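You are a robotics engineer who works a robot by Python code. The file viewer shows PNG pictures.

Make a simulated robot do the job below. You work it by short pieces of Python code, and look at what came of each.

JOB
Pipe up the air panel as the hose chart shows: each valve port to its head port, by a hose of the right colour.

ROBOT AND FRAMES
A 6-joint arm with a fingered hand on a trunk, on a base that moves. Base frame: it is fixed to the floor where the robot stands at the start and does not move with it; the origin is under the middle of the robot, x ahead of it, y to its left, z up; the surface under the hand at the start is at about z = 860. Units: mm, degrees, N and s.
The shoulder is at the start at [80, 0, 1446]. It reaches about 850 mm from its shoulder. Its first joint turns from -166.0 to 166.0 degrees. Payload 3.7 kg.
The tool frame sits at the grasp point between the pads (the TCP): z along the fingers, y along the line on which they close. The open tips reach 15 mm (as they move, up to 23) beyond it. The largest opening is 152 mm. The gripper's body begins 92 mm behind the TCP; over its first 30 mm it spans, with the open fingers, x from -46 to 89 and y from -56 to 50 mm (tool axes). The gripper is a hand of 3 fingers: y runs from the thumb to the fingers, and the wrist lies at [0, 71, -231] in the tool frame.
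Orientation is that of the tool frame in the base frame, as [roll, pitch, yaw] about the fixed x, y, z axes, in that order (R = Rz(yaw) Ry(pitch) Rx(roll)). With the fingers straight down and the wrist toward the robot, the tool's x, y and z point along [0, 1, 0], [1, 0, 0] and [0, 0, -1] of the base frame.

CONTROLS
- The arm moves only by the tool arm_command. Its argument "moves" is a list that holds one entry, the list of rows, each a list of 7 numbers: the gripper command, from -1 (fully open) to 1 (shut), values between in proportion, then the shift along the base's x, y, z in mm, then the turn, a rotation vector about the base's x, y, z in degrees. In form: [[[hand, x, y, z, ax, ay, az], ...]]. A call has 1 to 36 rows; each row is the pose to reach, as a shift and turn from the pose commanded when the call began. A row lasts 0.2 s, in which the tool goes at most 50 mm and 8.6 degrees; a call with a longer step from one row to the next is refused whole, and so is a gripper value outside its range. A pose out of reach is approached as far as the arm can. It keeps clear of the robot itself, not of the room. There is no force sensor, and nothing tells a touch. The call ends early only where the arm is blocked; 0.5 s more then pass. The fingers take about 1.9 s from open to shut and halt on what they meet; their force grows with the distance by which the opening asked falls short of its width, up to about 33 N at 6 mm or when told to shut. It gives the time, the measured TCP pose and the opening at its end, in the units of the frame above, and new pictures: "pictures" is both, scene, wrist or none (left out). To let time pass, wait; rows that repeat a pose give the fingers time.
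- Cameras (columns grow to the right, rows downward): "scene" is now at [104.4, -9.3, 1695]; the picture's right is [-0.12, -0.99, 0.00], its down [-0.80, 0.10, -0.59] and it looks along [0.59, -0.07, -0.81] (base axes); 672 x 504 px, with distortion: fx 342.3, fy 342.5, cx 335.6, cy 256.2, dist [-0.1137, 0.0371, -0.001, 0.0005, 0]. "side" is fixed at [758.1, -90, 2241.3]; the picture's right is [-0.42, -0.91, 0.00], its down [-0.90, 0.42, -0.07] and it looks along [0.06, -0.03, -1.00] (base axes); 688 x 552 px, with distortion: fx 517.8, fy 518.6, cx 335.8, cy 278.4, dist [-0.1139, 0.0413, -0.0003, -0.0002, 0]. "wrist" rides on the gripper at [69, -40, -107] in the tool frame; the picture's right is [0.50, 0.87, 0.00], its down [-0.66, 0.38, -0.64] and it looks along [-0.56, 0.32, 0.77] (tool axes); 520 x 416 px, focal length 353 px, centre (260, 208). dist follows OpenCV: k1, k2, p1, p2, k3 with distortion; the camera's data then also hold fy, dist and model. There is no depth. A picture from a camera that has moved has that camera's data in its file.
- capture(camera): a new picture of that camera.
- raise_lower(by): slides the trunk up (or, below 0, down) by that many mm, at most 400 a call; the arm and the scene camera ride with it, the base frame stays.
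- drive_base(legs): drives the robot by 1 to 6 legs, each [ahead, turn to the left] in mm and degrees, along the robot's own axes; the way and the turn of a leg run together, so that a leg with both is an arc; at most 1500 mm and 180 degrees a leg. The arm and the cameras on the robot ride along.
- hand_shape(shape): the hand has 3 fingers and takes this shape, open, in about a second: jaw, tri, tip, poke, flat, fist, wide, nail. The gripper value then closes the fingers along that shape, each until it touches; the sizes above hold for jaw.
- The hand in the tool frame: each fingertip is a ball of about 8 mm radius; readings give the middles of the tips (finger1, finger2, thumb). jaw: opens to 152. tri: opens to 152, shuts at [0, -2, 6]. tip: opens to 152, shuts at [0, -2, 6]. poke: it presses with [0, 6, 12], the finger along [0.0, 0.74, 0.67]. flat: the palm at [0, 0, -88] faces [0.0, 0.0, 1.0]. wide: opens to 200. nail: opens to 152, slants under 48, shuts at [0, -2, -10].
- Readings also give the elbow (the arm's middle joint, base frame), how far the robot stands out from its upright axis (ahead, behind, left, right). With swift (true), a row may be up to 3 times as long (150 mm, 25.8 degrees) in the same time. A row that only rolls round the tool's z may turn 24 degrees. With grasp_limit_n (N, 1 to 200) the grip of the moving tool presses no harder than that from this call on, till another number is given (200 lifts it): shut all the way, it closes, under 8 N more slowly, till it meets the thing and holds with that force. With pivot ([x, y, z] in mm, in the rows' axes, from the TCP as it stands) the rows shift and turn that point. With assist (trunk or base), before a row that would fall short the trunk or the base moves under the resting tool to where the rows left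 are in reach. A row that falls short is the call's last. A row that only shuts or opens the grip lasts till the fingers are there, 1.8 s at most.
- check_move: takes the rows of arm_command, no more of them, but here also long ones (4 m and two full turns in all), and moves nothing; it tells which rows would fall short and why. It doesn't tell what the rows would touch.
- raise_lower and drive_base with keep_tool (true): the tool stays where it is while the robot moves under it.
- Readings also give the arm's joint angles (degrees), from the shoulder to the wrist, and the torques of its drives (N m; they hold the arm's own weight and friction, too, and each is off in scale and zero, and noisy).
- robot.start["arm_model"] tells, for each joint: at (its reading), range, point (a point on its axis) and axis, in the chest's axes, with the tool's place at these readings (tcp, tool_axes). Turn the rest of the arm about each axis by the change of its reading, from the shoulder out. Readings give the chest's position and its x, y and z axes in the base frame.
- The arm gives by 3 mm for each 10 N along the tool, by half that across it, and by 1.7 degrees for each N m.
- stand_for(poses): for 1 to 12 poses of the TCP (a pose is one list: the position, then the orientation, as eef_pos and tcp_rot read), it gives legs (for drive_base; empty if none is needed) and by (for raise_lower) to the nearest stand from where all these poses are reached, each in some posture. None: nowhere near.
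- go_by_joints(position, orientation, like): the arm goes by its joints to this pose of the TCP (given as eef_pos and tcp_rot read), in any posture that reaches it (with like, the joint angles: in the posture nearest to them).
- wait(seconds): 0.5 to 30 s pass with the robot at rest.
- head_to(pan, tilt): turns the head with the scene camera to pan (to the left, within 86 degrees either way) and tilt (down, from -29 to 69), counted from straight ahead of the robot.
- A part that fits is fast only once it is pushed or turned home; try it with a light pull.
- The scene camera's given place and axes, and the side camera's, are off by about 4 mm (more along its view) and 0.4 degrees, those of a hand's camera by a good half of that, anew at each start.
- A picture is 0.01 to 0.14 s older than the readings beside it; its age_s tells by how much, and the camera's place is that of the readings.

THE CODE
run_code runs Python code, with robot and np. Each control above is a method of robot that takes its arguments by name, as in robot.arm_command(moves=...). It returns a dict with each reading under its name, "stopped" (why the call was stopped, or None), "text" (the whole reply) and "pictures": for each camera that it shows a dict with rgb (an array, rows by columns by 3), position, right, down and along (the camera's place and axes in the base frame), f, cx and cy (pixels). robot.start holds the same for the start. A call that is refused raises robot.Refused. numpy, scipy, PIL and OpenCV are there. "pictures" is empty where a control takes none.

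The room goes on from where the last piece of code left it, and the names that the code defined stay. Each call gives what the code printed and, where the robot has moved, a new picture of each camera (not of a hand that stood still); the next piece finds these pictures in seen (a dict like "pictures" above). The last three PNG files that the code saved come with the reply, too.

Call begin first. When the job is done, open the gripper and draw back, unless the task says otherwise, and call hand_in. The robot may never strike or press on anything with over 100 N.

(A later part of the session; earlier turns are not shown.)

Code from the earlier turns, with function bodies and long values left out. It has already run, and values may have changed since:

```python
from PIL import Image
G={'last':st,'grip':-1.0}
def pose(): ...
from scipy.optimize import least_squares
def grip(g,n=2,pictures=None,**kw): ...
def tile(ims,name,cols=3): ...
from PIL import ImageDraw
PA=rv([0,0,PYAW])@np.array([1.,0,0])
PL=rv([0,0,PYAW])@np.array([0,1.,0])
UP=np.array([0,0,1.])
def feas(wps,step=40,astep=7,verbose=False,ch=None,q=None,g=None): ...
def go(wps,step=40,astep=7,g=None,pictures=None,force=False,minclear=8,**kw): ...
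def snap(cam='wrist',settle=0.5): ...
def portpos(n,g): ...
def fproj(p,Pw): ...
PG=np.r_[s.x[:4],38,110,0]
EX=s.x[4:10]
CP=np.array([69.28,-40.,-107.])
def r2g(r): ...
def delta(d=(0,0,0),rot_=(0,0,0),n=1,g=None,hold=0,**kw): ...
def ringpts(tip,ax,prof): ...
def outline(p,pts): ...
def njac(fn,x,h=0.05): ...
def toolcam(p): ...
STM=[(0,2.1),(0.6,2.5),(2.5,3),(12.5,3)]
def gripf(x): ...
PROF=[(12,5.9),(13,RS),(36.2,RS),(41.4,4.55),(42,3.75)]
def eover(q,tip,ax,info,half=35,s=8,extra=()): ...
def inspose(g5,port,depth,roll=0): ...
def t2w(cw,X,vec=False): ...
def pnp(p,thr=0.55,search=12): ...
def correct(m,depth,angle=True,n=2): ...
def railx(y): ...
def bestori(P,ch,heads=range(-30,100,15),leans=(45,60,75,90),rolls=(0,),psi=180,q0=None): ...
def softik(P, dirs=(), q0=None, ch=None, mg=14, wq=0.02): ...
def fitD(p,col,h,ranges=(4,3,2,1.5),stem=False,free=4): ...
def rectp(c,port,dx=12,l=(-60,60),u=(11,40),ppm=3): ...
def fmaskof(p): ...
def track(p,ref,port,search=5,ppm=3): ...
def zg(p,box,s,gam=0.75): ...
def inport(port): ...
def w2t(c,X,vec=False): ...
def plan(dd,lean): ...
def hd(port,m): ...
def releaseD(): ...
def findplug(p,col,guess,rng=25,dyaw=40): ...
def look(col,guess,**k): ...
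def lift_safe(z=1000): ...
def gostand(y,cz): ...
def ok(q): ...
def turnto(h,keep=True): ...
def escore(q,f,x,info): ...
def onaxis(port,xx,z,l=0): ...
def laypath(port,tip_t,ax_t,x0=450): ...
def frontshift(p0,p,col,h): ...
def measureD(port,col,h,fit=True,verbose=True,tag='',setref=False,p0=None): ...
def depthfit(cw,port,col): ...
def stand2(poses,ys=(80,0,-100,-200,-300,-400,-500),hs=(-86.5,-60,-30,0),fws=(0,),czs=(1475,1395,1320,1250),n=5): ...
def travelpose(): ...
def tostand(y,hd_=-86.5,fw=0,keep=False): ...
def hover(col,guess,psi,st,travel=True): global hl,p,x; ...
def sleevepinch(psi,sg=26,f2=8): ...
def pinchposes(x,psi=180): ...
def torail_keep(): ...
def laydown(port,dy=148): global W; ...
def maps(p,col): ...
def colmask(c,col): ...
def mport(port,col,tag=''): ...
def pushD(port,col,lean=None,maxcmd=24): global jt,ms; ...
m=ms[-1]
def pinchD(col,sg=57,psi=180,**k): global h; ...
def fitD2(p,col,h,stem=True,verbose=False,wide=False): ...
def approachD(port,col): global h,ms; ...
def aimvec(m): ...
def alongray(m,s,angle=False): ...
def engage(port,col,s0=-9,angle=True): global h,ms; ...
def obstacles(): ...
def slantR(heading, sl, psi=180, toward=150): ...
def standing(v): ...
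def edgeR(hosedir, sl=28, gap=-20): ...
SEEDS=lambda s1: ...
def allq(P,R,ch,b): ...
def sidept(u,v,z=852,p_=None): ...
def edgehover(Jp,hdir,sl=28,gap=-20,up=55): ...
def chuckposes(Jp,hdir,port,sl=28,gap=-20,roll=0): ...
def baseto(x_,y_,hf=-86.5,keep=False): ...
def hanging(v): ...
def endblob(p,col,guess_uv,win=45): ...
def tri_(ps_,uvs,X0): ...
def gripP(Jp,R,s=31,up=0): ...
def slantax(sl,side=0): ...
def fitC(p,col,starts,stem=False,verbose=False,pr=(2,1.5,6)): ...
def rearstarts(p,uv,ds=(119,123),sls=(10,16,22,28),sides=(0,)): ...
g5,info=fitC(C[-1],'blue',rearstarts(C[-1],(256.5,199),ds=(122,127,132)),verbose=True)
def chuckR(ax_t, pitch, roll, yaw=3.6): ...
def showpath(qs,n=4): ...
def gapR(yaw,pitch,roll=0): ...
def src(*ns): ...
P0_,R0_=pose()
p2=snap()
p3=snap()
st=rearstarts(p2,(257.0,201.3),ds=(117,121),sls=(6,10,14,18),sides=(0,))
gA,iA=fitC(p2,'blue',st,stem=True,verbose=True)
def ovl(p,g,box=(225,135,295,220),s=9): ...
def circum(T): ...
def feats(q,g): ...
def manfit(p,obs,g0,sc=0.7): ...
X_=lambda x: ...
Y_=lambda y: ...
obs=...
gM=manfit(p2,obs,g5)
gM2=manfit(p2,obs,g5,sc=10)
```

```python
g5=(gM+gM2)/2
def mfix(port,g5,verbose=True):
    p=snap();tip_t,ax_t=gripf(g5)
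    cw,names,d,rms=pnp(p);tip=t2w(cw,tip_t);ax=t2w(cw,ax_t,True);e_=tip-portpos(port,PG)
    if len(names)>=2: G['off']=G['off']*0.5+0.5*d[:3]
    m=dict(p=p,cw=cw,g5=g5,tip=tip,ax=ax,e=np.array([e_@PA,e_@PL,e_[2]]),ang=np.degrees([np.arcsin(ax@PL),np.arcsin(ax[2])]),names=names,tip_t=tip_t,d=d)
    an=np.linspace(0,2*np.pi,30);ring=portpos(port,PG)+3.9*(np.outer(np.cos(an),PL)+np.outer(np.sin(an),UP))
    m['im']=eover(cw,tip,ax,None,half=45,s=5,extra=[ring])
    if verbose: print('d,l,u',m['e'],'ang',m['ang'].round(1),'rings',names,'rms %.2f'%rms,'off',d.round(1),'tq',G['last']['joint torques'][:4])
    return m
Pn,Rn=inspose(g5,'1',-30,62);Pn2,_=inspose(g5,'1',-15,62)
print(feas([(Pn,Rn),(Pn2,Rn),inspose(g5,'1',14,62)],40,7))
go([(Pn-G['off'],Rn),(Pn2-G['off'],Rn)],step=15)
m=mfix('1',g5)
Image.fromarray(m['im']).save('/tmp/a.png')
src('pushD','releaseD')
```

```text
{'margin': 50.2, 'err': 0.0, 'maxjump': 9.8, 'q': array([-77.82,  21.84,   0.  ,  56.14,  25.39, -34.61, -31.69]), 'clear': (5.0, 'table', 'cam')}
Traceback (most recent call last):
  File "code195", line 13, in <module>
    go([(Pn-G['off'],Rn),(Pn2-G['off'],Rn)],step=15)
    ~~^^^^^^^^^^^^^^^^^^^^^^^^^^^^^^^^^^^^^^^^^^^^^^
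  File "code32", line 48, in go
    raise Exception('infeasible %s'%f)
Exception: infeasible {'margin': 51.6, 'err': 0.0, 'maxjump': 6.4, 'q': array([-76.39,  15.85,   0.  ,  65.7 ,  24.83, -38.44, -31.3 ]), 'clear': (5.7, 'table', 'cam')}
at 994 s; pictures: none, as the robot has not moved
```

```python
for roll in (66,70,75,80):
    print(roll,feas([inspose(g5,'1',-30,roll),inspose(g5,'1',14,roll)],40,7))
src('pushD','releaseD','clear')
```

```text
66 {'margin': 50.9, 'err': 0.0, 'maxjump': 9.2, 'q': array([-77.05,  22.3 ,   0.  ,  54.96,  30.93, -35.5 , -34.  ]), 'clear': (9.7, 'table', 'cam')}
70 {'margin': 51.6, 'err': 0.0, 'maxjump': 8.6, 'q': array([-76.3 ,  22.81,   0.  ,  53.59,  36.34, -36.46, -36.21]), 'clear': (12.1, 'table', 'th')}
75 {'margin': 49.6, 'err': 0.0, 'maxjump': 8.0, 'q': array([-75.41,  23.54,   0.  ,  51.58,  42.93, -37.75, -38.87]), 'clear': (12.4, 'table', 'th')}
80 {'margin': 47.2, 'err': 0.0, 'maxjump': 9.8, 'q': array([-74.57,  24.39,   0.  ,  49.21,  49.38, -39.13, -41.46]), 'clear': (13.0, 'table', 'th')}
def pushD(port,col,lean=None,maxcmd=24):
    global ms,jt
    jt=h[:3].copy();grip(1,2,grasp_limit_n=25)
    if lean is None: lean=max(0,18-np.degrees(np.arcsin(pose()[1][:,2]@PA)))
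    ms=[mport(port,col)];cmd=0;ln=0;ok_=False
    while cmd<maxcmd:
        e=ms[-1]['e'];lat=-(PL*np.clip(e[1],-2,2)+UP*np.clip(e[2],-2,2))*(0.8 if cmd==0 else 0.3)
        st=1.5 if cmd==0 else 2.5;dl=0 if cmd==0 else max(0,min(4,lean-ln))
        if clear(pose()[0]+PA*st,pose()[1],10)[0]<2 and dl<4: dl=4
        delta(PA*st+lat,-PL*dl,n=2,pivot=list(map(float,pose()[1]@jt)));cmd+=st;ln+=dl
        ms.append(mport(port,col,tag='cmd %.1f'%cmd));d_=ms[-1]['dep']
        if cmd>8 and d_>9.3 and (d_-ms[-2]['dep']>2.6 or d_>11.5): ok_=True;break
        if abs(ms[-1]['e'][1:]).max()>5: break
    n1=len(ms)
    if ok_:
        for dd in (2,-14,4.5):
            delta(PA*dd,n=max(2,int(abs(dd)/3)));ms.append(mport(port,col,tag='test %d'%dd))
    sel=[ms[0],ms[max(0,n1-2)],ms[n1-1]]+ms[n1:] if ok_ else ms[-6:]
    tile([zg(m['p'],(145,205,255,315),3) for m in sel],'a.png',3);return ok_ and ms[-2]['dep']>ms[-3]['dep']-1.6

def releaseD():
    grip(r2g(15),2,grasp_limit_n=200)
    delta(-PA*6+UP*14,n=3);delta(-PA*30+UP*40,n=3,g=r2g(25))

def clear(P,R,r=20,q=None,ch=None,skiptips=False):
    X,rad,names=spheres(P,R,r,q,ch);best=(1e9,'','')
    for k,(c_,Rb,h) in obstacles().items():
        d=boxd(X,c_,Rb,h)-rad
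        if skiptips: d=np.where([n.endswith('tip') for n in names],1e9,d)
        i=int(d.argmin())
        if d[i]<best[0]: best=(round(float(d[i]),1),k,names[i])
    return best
at 994 s; pictures: none, as the robot has not moved
```

```python
Pn,Rn=inspose(g5,'1',-32,70);Pn2,_=inspose(g5,'1',-15,70)
go([(Pn-G['off'],Rn),(Pn2-G['off'],Rn)],step=15)
m=mfix('1',g5)
Image.fromarray(m['im']).save('/tmp/a.png')
```

```text
d,l,u [-14.69  -1.68   1.55] ang [-0.1  0.2] rings ['1', 'C', 'D', 'E'] rms 0.01 off [ 0.3  0.7  3.2  0.  -0.1 -0.1] tq [-0.89, 10.13, 0.99, 4.55]
at 996 s; pictures: scene, wrist, side, a.png
```

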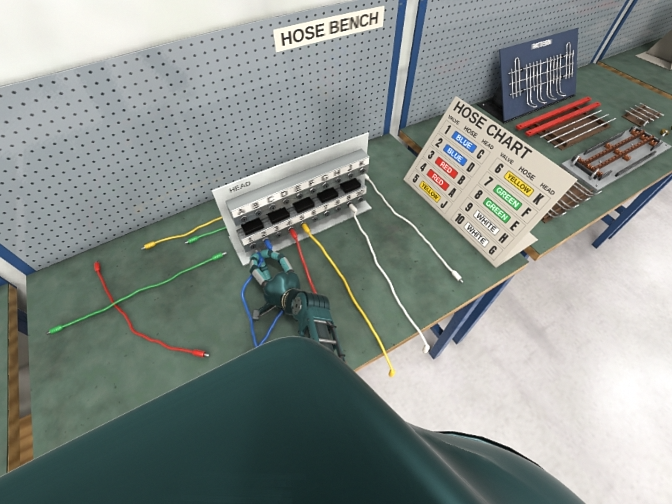

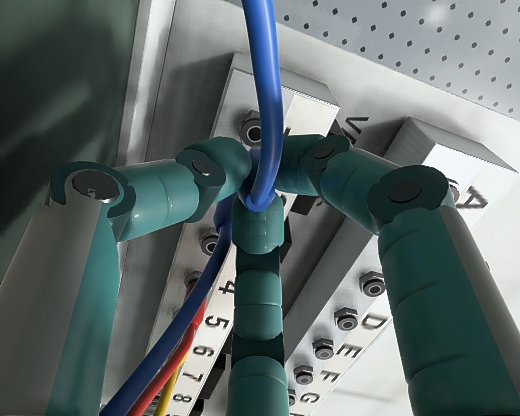

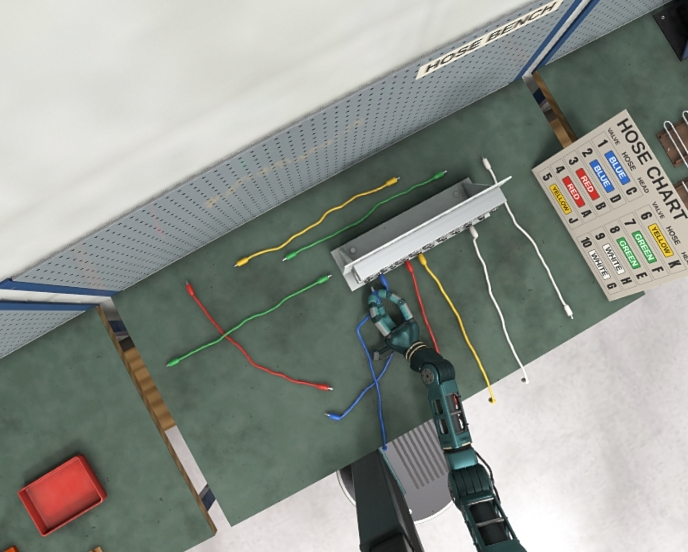

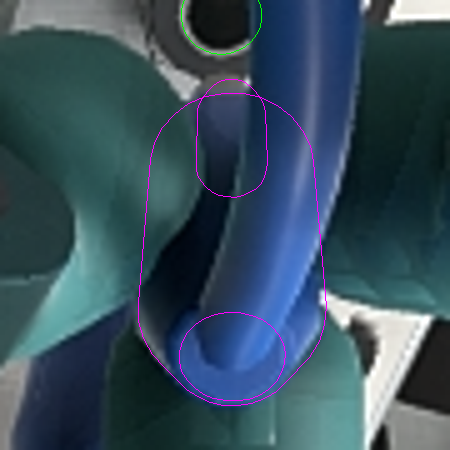

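```python
correct(m,-7,angle=False);m1=mfix('1',g5)
correct(m1,-2.5,angle=False);m2=mfix('1',g5)
Image.fromarray(np.hstack([m1['im'],m2['im'],zg(m2['p'],(212,125,302,215),5)])).save('/tmp/a.png')
```

```text
d,l,u [-6.72  0.   -0.25] ang [-0.1  0.2] rings ['1', '3', 'C', 'D', 'E'] rms 0.07 off [-0.2 -0.1  1.1 -0.  -0.1 -0.1] tq [-0.68, 10.92, 0.94, 3.8]
d,l,u [-2.41 -0.29  0.11] ang [-0.1  0.2] rings ['1', '3', 'C', 'D', 'E'] rms 0.04 off [-0.5 -0.6  2.1  0.  -0.1 -0.1] tq [-1.06, 10.51, 1.35, 3.84]
at 1000 s; pictures: scene, wrist, side, a.png
```

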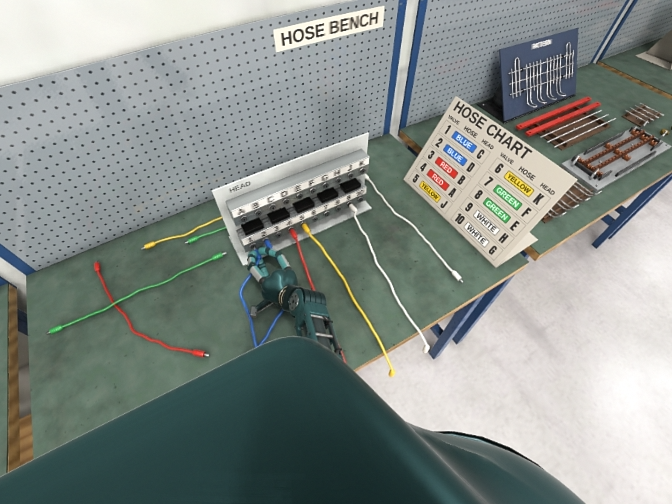

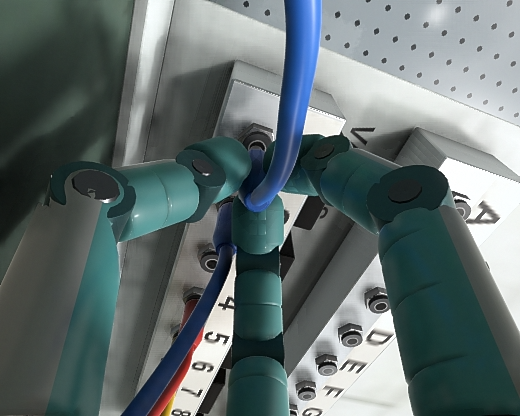

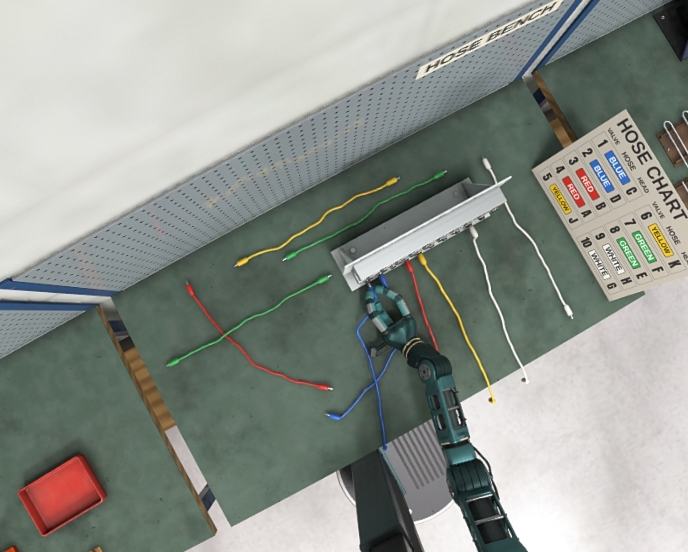

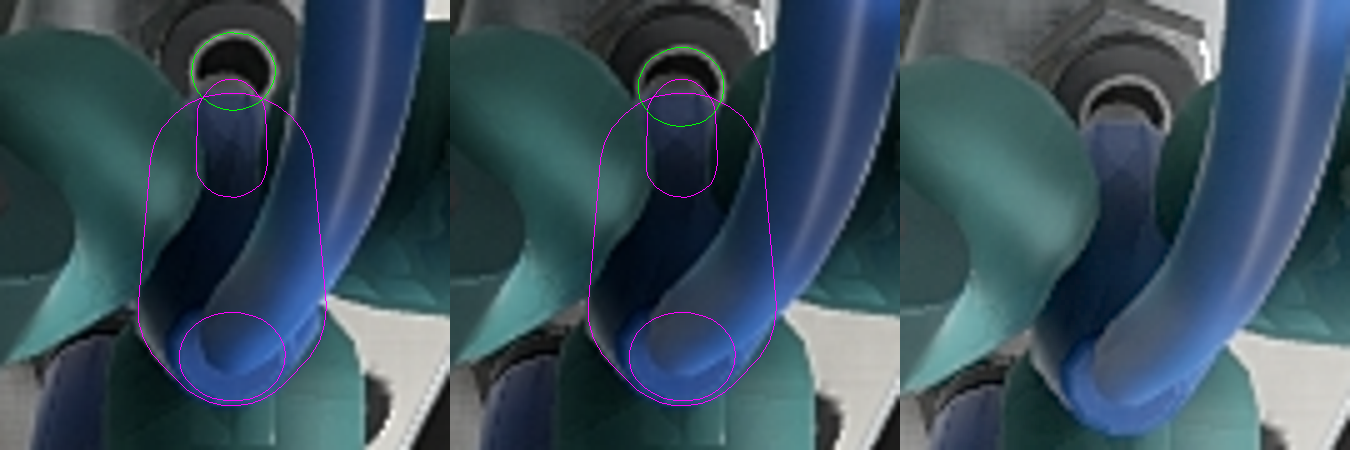

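```python
def stepC(port,g5,steps,cmd0,lat=0.0):
    out=[];cmd=cmd0
    for s in steps:
        delta(PA*s,n=max(1,int(abs(s)/2.5)));cmd+=s;m=mfix(port,g5,False);m['cmd']=cmd;out.append(m)
        print('cmd %.1f'%cmd,'d,l,u',m['e'].round(1),'ang',m['ang'].round(1),len(m['names']),'tq',G['last']['joint torques'],'tips',m['p']['tips'][:,2])
    return out
ms=stepC('1',g5,[3,2.5,2.5,2.5,2.5],m2['e'][0])
tile([zg(m['p'],(212,115,302,215),4) for m in [m2]+ms],'a.png',3)
```

```text
cmd 0.6 d,l,u [ 0.4 -0.2 -0.1] ang [-0.1  0.1] 4 tq [-1.35, 10.53, 1.12, 3.54, 0.5, 1.04, 0.23] tips [5.9 5.  4.7]
cmd 3.1 d,l,u [ 2.1 -0.2  0.2] ang [-0.1  0.2] 4 tq [-0.32, 11.07, 0.88, 3.35, 0.49, 0.83, 0.22] tips [5.9 5.  4.7]
cmd 5.6 d,l,u [ 3.4 -0.2  0.1] ang [-0.1  0.1] 4 tq [-1.08, 11.97, 0.8, 3.54, 0.49, 1.04, 0.28] tips [5.9 5.  4.7]
cmd 8.1 d,l,u [ 6.1 -0.2  0.4] ang [-0.   0.2] 4 tq [-0.89, 12.46, 1.17, 4.36, 0.49, 1.17, 0.3] tips [5.9 5.  4.7]
cmd 10.6 d,l,u [ 7.  -0.2  0.1] ang [-0.1  0.1] 4 tq [-1.54, 14.08, 1.35, 3.67, 0.63, 1.34, 0.3] tips [5.9 5.  4.7]
at 1005 s; pictures: scene, wrist, side, a.png
```

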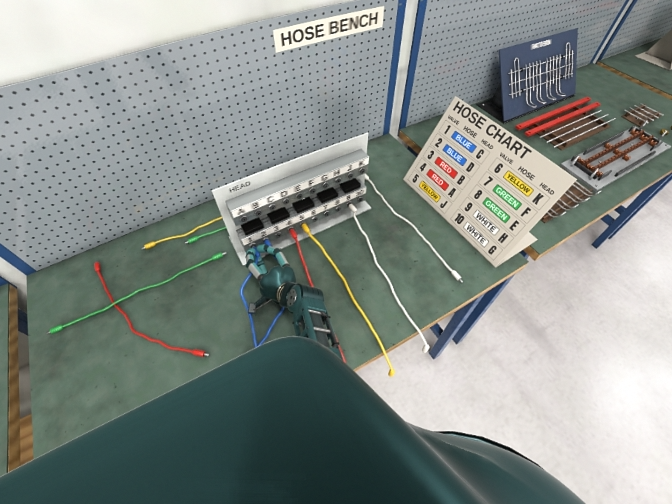

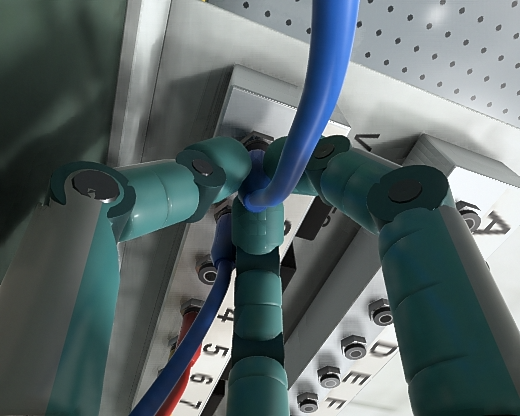

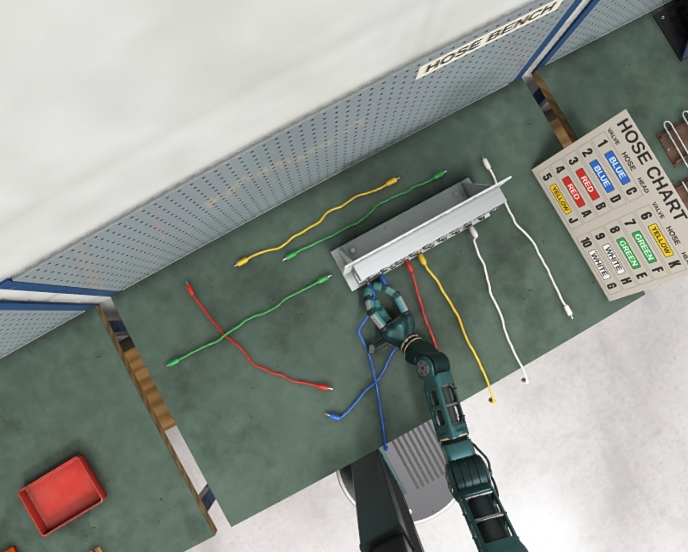

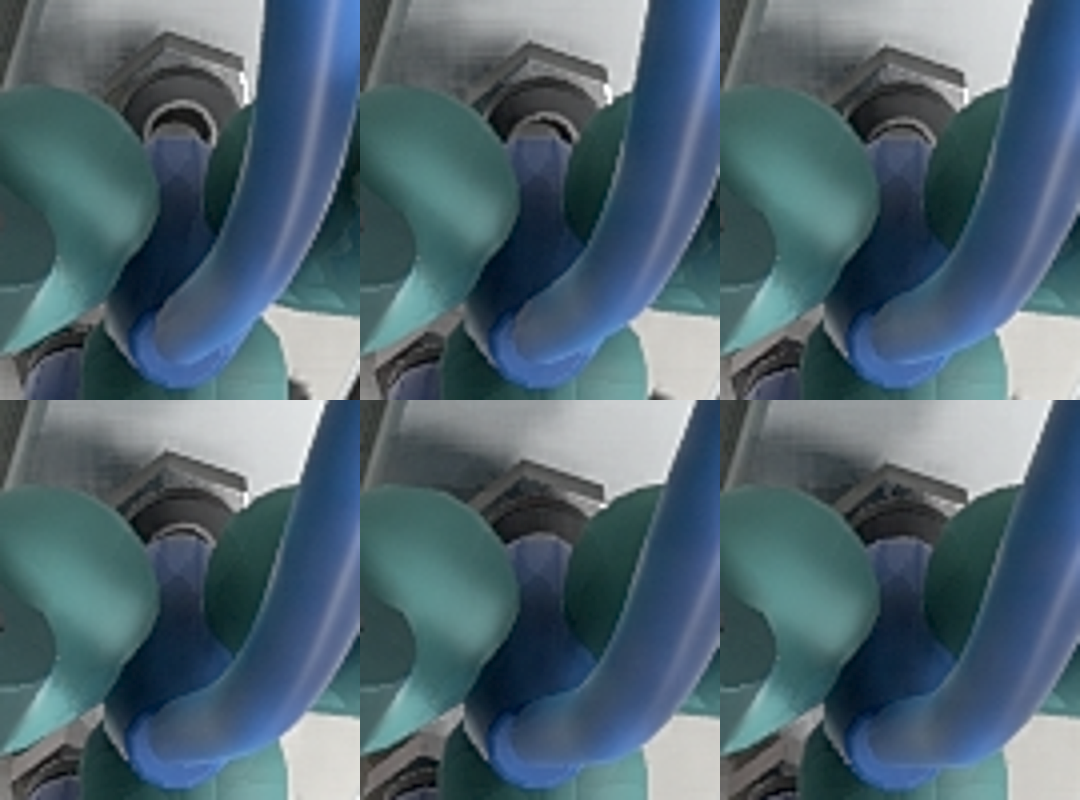

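```python
ms2=[];cmd=ms[-1]['cmd'];prev=ms[-1]
while cmd<23:
    mm=stepC('1',g5,[2.5],cmd)[0];cmd=mm['cmd'];ms2.append(mm)
    if mm['e'][0]>10.8: break
tile([zg(m['p'],(212,115,302,215),4) for m in [ms[-1]]+ms2],'a.png',3)
```

```text
cmd 13.1 d,l,u [ 7.7  0.1 -0.4] ang [-0.1  0.1] 4 tq [-1.55, 14.32, 1.19, 4.02, 0.56, 1.21, 0.28] tips [5.9 5.  4.7]
cmd 15.6 d,l,u [ 8.4  0.3 -0.7] ang [-0.1  0.2] 4 tq [-1.46, 15.12, 1.05, 4.18, 0.57, 1.27, 0.29] tips [5.9 5.  4.7]
cmd 18.1 d,l,u [ 9.3  0.1 -0.5] ang [-0.   0.1] 4 tq [-1.77, 16.34, 0.63, 4.62, 0.57, 1.69, 0.34] tips [5.9 5.  4.7]
cmd 20.6 d,l,u [13.3  0.  -0.1] ang [-0.1  0.3] 4 tq [-1.33, 15.02, 0.92, 3.51, 0.54, 1.37, 0.42] tips [5.9 5.  4.7]
at 1009 s; pictures: scene, wrist, side, a.png
```

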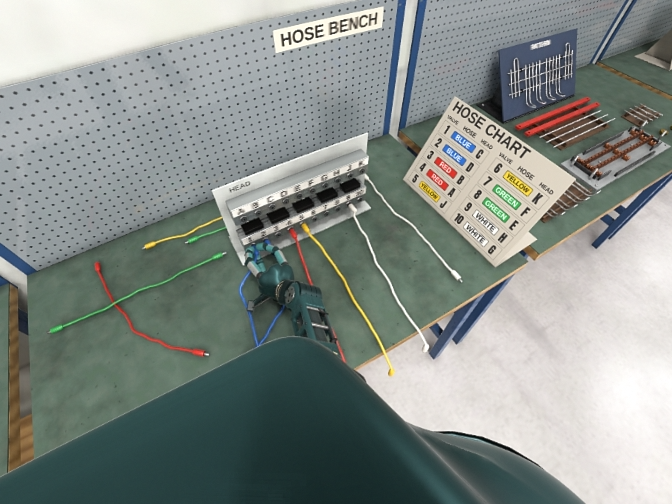

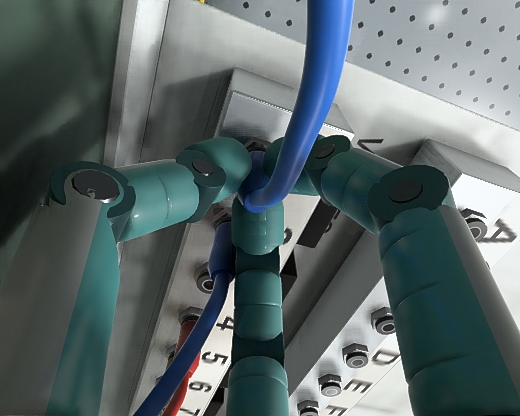

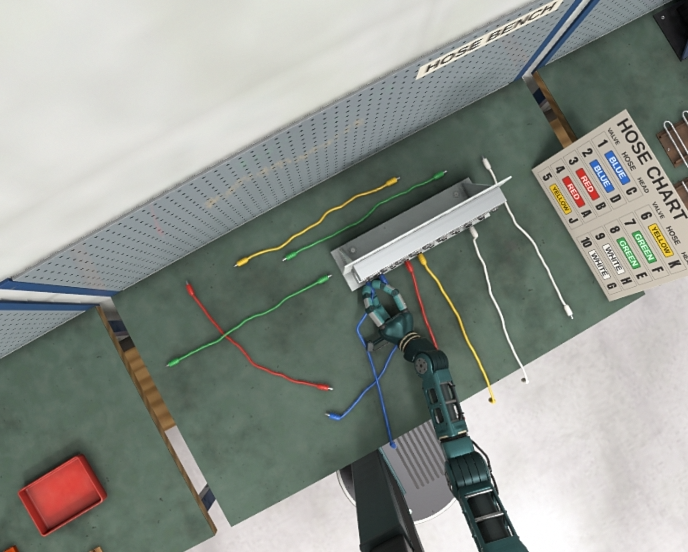

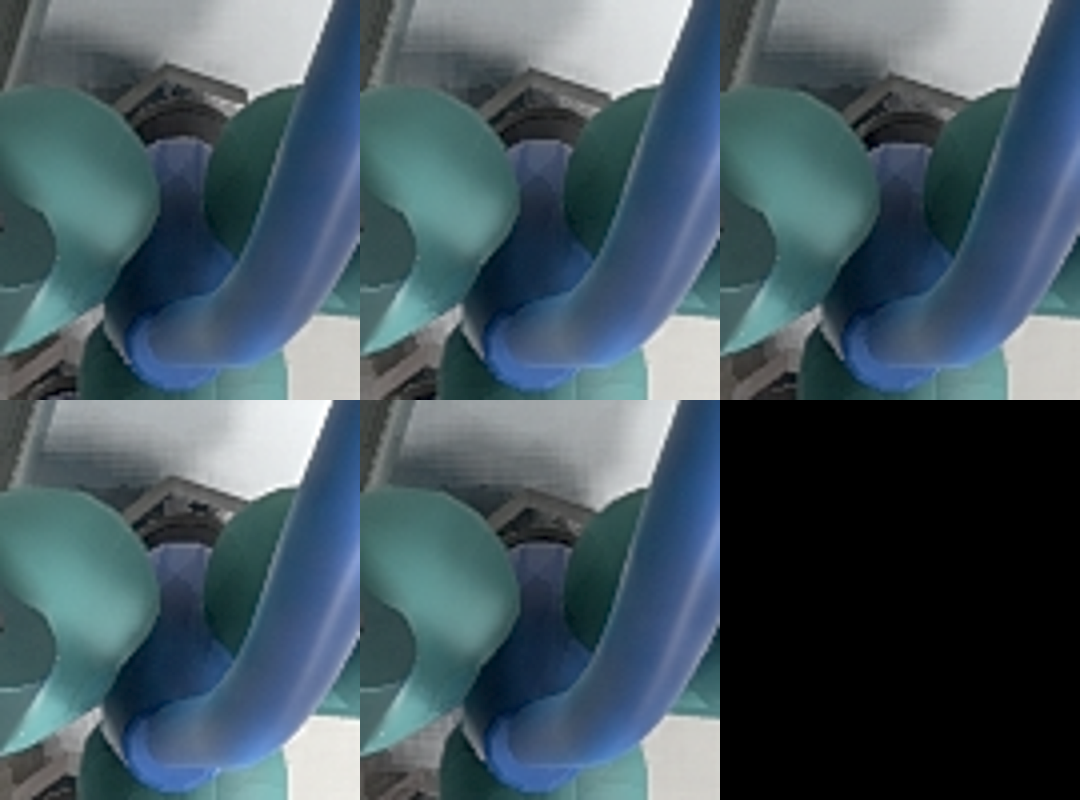

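```python
ms3=stepC('1',g5,[2,-10,-5,4.5],cmd)
tile([zg(m['p'],(212,115,302,215),4) for m in ms3],'a.png',4)
```

```text
cmd 22.6 d,l,u [13.3  0.1 -0.2] ang [-0.1  0.2] 4 tq [-1.26, 16.66, 1.13, 4.06, 0.52, 1.49, 0.58] tips [5.9 5.  4.7]
cmd 12.6 d,l,u [12.6  0.1  0.3] ang [-0.1  0.2] 4 tq [-1.17, 10.74, 1.24, 3.04, 0.47, 0.94, 0.26] tips [5.9 5.  4.7]
cmd 7.6 d,l,u [12.  -0.1  0.7] ang [-0.1  0.2] 4 tq [-0.73, 7.91, 1.6, 3.04, 0.47, 0.45, 0.11] tips [5.9 5.  4.7]
cmd 12.1 d,l,u [12.2  0.1  0.5] ang [-0.1  0.1] 4 tq [-0.27, 10.31, 1.11, 3.23, 0.43, 0.79, 0.2] tips [5.9 5.  4.7]
at 1013 s; pictures: scene, wrist, side, a.png
```

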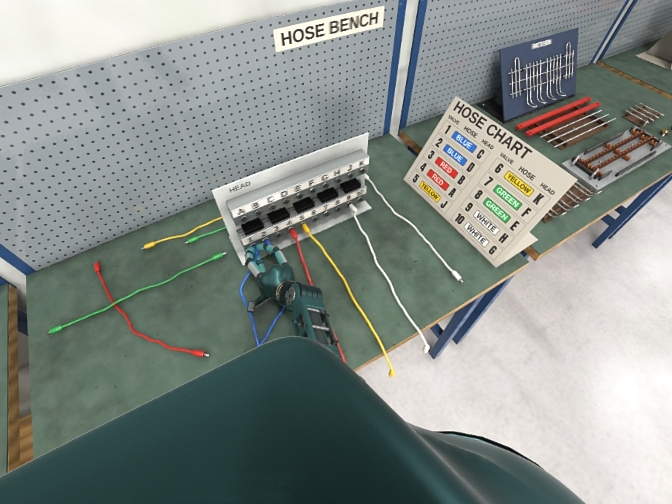

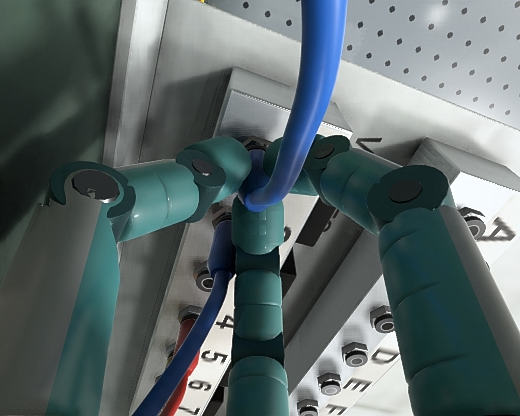

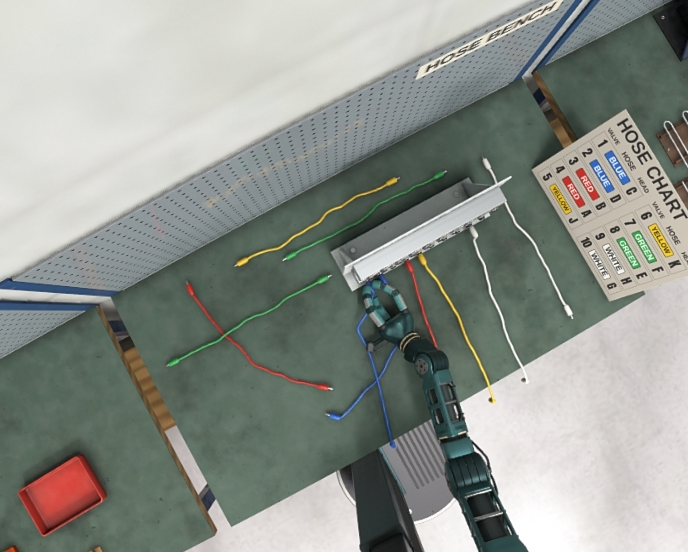

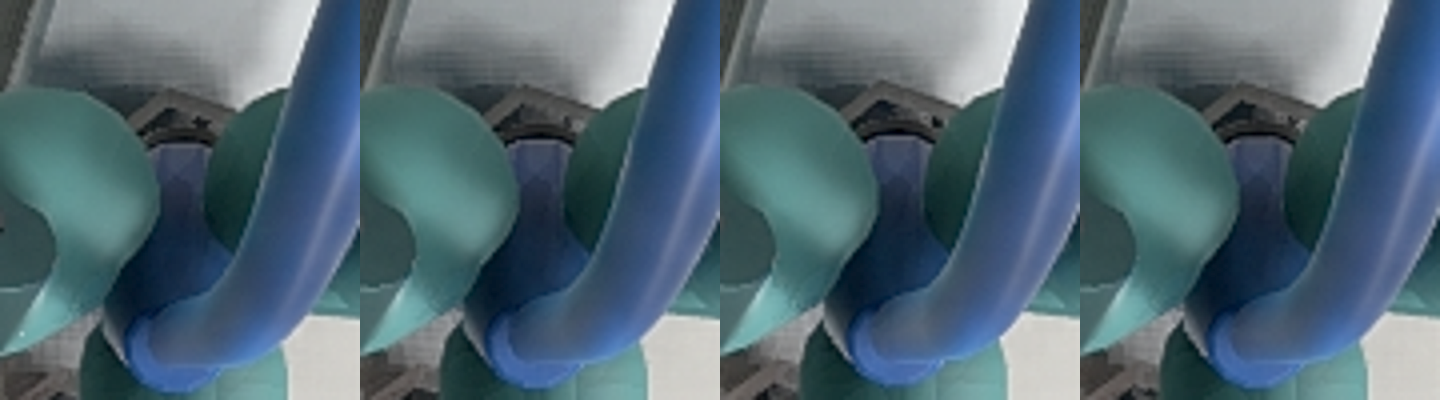

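```python
grip(r2g(20),3,grasp_limit_n=200)
delta(-PA*25,n=3)
pa_=snap()
delta(-PA*35-PL*5+UP*5,n=4)
pb_=snap()
Image.fromarray(np.hstack([pa_['rgb'],pb_['rgb']])).save('/tmp/a.png')
```

```text
at 1018 s; pictures: scene, wrist, side, a.png
```

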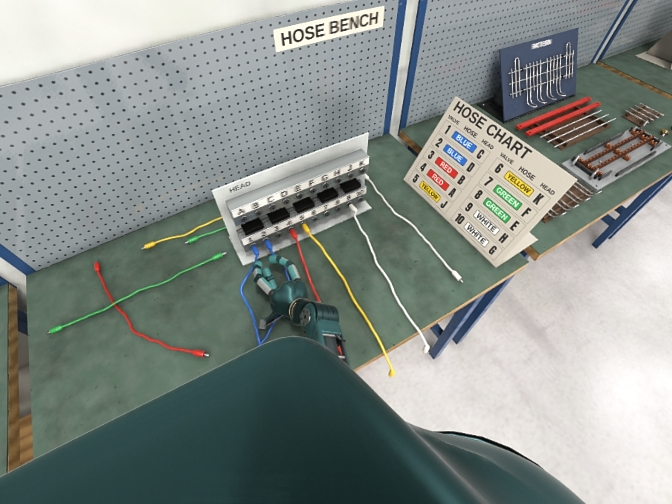

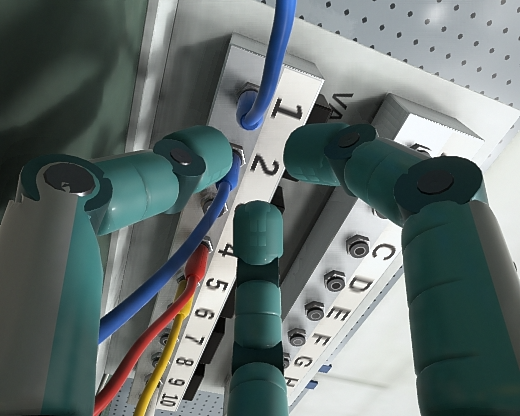

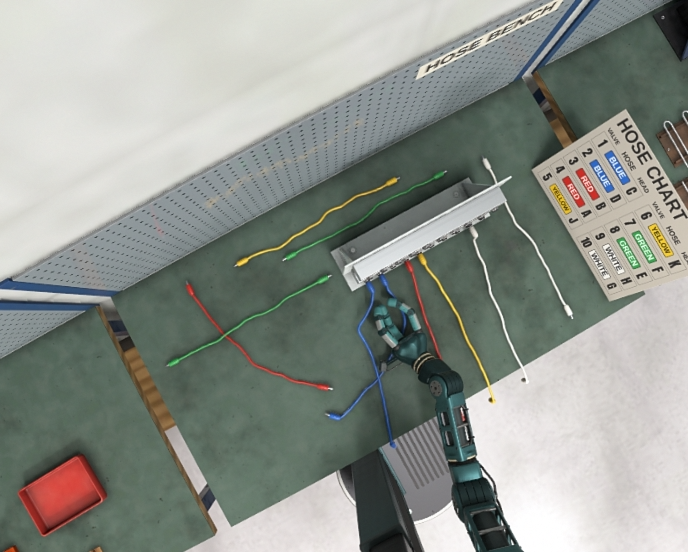

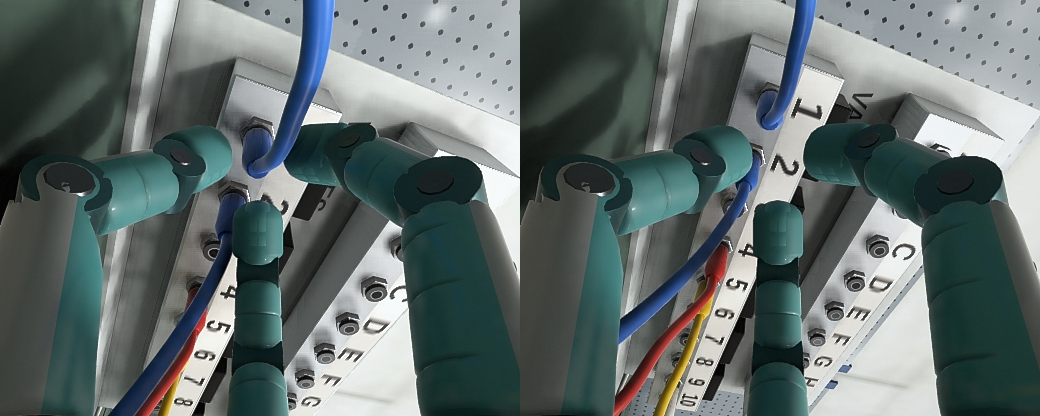

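```python
delta(-PL*25+UP*10,n=2);delta(-PA*30-PL*10+UP*60,n=4)
pa_=snap()
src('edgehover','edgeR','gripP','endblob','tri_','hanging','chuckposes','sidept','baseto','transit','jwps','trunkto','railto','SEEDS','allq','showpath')
```

```text
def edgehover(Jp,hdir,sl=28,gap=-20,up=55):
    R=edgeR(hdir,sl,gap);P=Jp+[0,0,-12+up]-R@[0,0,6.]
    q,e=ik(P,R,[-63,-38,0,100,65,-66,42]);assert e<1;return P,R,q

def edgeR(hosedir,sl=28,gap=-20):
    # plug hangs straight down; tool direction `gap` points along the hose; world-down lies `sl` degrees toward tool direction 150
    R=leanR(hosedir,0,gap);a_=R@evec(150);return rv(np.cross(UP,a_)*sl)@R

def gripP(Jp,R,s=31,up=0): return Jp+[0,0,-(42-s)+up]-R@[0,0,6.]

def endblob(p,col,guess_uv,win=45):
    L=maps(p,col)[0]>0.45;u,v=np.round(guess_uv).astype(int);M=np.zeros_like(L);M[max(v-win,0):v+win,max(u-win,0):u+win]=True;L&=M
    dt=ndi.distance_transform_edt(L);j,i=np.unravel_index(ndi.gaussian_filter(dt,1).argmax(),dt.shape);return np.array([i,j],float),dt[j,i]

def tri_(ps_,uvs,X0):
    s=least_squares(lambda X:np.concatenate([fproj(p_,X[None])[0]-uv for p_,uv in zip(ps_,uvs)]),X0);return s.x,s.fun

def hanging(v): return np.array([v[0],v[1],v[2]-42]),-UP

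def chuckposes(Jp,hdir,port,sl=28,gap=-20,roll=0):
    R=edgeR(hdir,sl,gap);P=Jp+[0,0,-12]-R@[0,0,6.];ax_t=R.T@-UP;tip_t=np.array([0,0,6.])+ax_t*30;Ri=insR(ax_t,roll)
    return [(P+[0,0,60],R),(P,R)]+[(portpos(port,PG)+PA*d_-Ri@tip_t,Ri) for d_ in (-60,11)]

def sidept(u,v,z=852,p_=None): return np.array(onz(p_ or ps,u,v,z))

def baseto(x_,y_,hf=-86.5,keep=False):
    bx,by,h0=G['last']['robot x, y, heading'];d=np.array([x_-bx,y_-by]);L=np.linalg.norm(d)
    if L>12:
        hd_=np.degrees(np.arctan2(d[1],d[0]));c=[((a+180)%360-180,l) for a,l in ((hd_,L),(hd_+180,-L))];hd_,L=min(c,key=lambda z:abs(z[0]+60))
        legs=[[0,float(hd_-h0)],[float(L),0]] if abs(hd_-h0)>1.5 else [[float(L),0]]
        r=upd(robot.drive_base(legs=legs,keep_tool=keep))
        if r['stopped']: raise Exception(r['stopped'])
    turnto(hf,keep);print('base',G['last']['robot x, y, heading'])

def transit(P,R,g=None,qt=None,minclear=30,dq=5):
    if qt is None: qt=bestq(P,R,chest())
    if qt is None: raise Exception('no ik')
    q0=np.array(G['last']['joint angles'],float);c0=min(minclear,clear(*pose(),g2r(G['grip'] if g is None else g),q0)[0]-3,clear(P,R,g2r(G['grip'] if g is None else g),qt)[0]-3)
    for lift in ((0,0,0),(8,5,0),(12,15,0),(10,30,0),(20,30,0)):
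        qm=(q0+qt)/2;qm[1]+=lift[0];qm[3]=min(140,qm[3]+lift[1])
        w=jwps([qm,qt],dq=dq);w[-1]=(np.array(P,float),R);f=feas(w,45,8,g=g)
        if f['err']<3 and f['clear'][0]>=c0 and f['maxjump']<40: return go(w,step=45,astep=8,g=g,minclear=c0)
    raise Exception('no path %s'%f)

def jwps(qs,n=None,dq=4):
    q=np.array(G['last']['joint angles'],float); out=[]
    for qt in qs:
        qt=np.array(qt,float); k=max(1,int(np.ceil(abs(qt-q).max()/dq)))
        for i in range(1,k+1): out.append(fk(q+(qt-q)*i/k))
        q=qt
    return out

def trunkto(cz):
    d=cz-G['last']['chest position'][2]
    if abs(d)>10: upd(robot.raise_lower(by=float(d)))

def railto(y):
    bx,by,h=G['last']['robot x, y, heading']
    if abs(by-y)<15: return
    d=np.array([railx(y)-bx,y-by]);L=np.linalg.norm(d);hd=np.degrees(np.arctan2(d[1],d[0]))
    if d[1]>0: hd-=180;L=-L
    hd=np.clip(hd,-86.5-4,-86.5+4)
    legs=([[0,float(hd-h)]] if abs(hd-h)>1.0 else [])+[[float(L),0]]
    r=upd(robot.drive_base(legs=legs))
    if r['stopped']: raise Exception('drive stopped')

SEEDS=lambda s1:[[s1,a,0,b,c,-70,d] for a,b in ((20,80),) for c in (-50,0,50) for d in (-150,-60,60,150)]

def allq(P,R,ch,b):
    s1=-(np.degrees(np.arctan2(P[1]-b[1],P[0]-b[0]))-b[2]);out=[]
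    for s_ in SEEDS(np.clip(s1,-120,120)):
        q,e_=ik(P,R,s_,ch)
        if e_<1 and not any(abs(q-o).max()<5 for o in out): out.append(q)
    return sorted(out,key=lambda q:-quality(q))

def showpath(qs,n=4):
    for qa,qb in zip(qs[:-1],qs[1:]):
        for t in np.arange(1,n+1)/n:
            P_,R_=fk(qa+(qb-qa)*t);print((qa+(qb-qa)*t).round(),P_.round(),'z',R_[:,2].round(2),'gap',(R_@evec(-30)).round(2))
at 1021 s; pictures: scene, wrist, side
```

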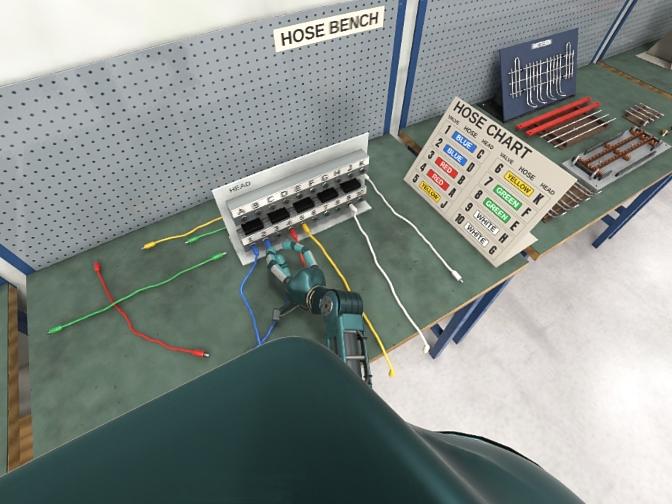

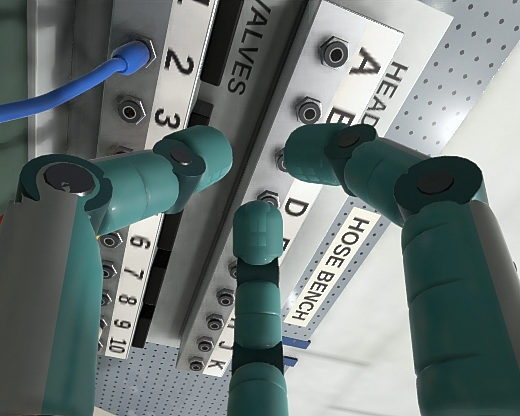

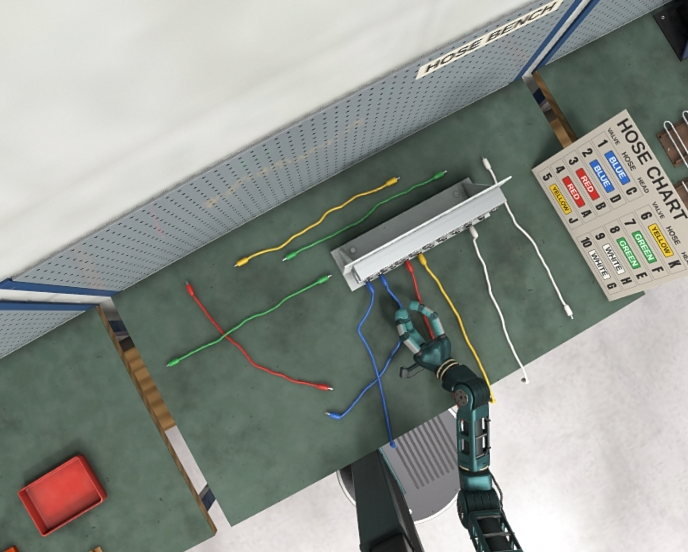

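```python
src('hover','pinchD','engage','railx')
ps=snap('side',0)
for nm,uv in dict(green1L=(167,366),green1Lb=(182,356),green1R=(331,276),red2far=(187,281),red2near=(333,389),red2nb=(318,386),yel2L=(235,266),yel2R=(399,179),gr2L=(283,260),gr2R=(448,172),wh1n=(572,319),wh1f=(485,156),blueA=(325,414)).items():
    print(nm,sidept(*uv,z=867).round())
Image.fromarray(zg(ps,(140,140,480,460),3)).save('/tmp/a.png')
```

```text
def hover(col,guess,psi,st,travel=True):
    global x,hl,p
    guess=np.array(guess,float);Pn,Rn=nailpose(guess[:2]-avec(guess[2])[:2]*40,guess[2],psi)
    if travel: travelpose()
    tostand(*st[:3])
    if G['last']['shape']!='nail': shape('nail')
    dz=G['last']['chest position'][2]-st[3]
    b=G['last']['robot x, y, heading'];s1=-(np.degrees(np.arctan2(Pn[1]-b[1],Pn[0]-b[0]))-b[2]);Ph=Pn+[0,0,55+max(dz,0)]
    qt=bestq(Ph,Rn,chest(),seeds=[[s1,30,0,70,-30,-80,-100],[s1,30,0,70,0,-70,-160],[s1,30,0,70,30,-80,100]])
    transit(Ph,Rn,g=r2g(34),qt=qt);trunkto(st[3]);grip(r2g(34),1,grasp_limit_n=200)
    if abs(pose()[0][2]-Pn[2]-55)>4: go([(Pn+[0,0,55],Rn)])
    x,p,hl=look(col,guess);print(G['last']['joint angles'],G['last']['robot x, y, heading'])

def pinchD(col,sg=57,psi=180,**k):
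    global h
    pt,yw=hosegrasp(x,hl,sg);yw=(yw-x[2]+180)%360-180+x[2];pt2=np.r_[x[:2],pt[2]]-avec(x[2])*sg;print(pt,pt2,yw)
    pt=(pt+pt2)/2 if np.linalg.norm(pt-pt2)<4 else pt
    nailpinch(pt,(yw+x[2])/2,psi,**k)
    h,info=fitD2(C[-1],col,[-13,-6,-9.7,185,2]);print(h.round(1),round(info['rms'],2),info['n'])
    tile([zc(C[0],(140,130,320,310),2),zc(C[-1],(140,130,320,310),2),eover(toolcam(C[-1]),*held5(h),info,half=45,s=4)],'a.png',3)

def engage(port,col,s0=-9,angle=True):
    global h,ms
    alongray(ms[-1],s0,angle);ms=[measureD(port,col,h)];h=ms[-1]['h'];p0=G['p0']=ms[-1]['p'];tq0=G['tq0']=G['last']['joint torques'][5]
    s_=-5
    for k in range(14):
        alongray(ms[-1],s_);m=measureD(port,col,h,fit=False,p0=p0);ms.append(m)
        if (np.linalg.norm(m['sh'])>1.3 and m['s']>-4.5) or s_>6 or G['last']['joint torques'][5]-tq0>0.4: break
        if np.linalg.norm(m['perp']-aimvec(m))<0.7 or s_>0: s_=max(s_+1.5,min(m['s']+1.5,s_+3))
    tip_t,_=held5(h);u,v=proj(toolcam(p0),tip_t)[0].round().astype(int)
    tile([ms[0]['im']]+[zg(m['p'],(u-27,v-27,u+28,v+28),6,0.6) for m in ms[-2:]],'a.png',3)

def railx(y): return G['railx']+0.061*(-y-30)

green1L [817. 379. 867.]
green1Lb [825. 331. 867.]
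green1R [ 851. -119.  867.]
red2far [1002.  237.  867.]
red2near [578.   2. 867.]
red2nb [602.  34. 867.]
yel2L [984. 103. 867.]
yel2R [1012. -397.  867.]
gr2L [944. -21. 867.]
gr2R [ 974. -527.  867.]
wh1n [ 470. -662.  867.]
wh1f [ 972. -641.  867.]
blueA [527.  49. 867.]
at 1021 s; pictures: a.png
```

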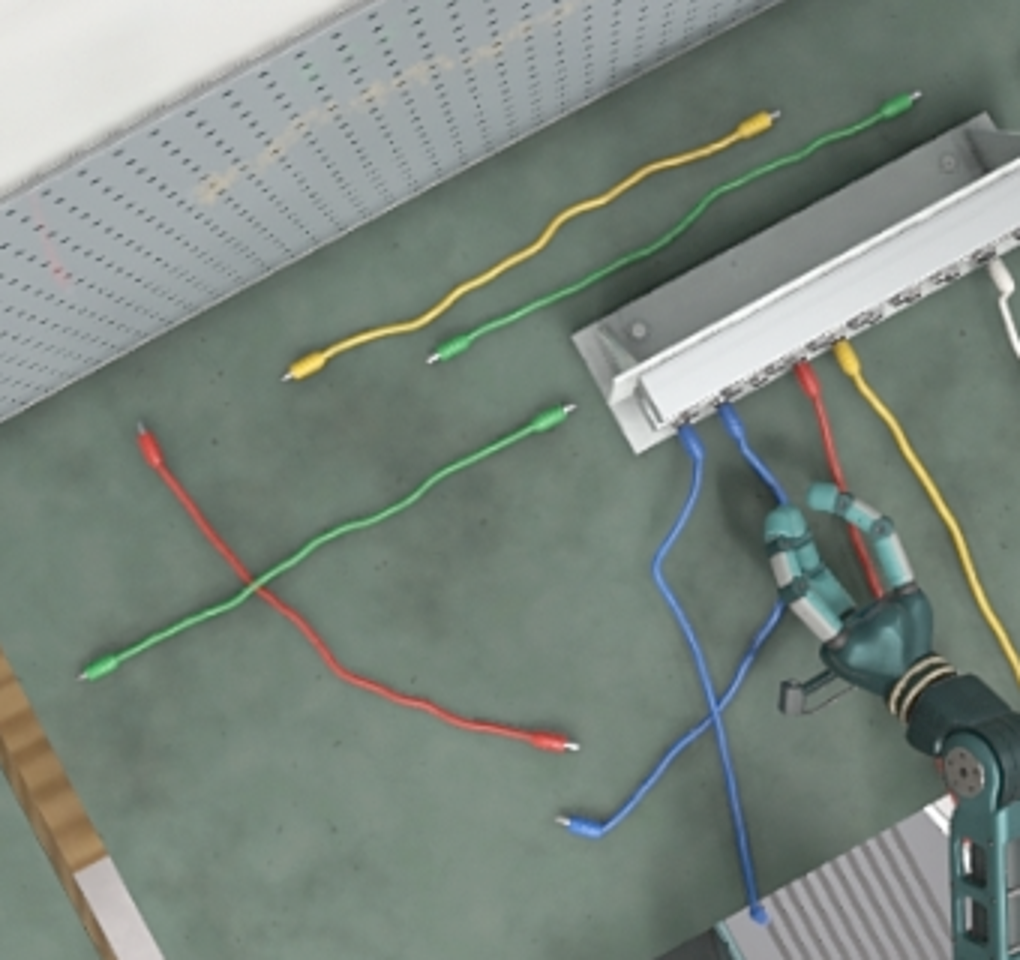

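```python
G['railx']=192
g=np.array([817,379,97.])
for s in stand2(pinchposes(g),ys=(420,340,260,180,100),hs=(-86.5,-60,-30,0,20),fws=(0,),czs=(1395,1320,1250),n=8): print(s)
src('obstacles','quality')
```

```text
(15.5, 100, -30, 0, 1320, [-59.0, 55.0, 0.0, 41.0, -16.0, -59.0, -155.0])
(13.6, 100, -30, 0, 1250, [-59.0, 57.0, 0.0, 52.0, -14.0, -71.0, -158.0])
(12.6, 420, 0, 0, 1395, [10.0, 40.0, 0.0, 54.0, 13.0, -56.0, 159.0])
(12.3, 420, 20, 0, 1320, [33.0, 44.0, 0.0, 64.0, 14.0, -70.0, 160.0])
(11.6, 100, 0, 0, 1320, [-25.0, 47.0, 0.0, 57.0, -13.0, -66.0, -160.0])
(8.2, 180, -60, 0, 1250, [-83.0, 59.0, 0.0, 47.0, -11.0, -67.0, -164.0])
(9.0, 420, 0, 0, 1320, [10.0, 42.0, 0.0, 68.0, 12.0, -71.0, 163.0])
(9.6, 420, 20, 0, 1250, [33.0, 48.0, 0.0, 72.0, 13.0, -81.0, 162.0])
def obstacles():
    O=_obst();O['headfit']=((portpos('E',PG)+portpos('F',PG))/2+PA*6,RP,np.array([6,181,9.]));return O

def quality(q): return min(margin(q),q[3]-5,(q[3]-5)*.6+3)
at 1021 s; pictures: none, as the robot has not moved
```

```python
go([(pose()[0]+[-60,0,60],pose()[1])])
travelpose();print(pose()[0],G['last']['joint angles'])
baseto(railx(100),100)
hover('green',g,180,(100,-30,0,1320),travel=False)
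```

```text
[ 628.3 -408.1 1129.7] [-61.5, 11.9, 0.0, 112.4, -25.2, -75.2, -70.0]
base [182.0, 103.3, -86.6]
plug [818.5 382.3  92.3] 0.109 0.91
[-58.5, 54.6, 0.0, 41.5, -16.1, -59.2, -154.6] [183.9, 99.3, -29.4]
at 1044 s; pictures: scene, wrist, side, b.png
```

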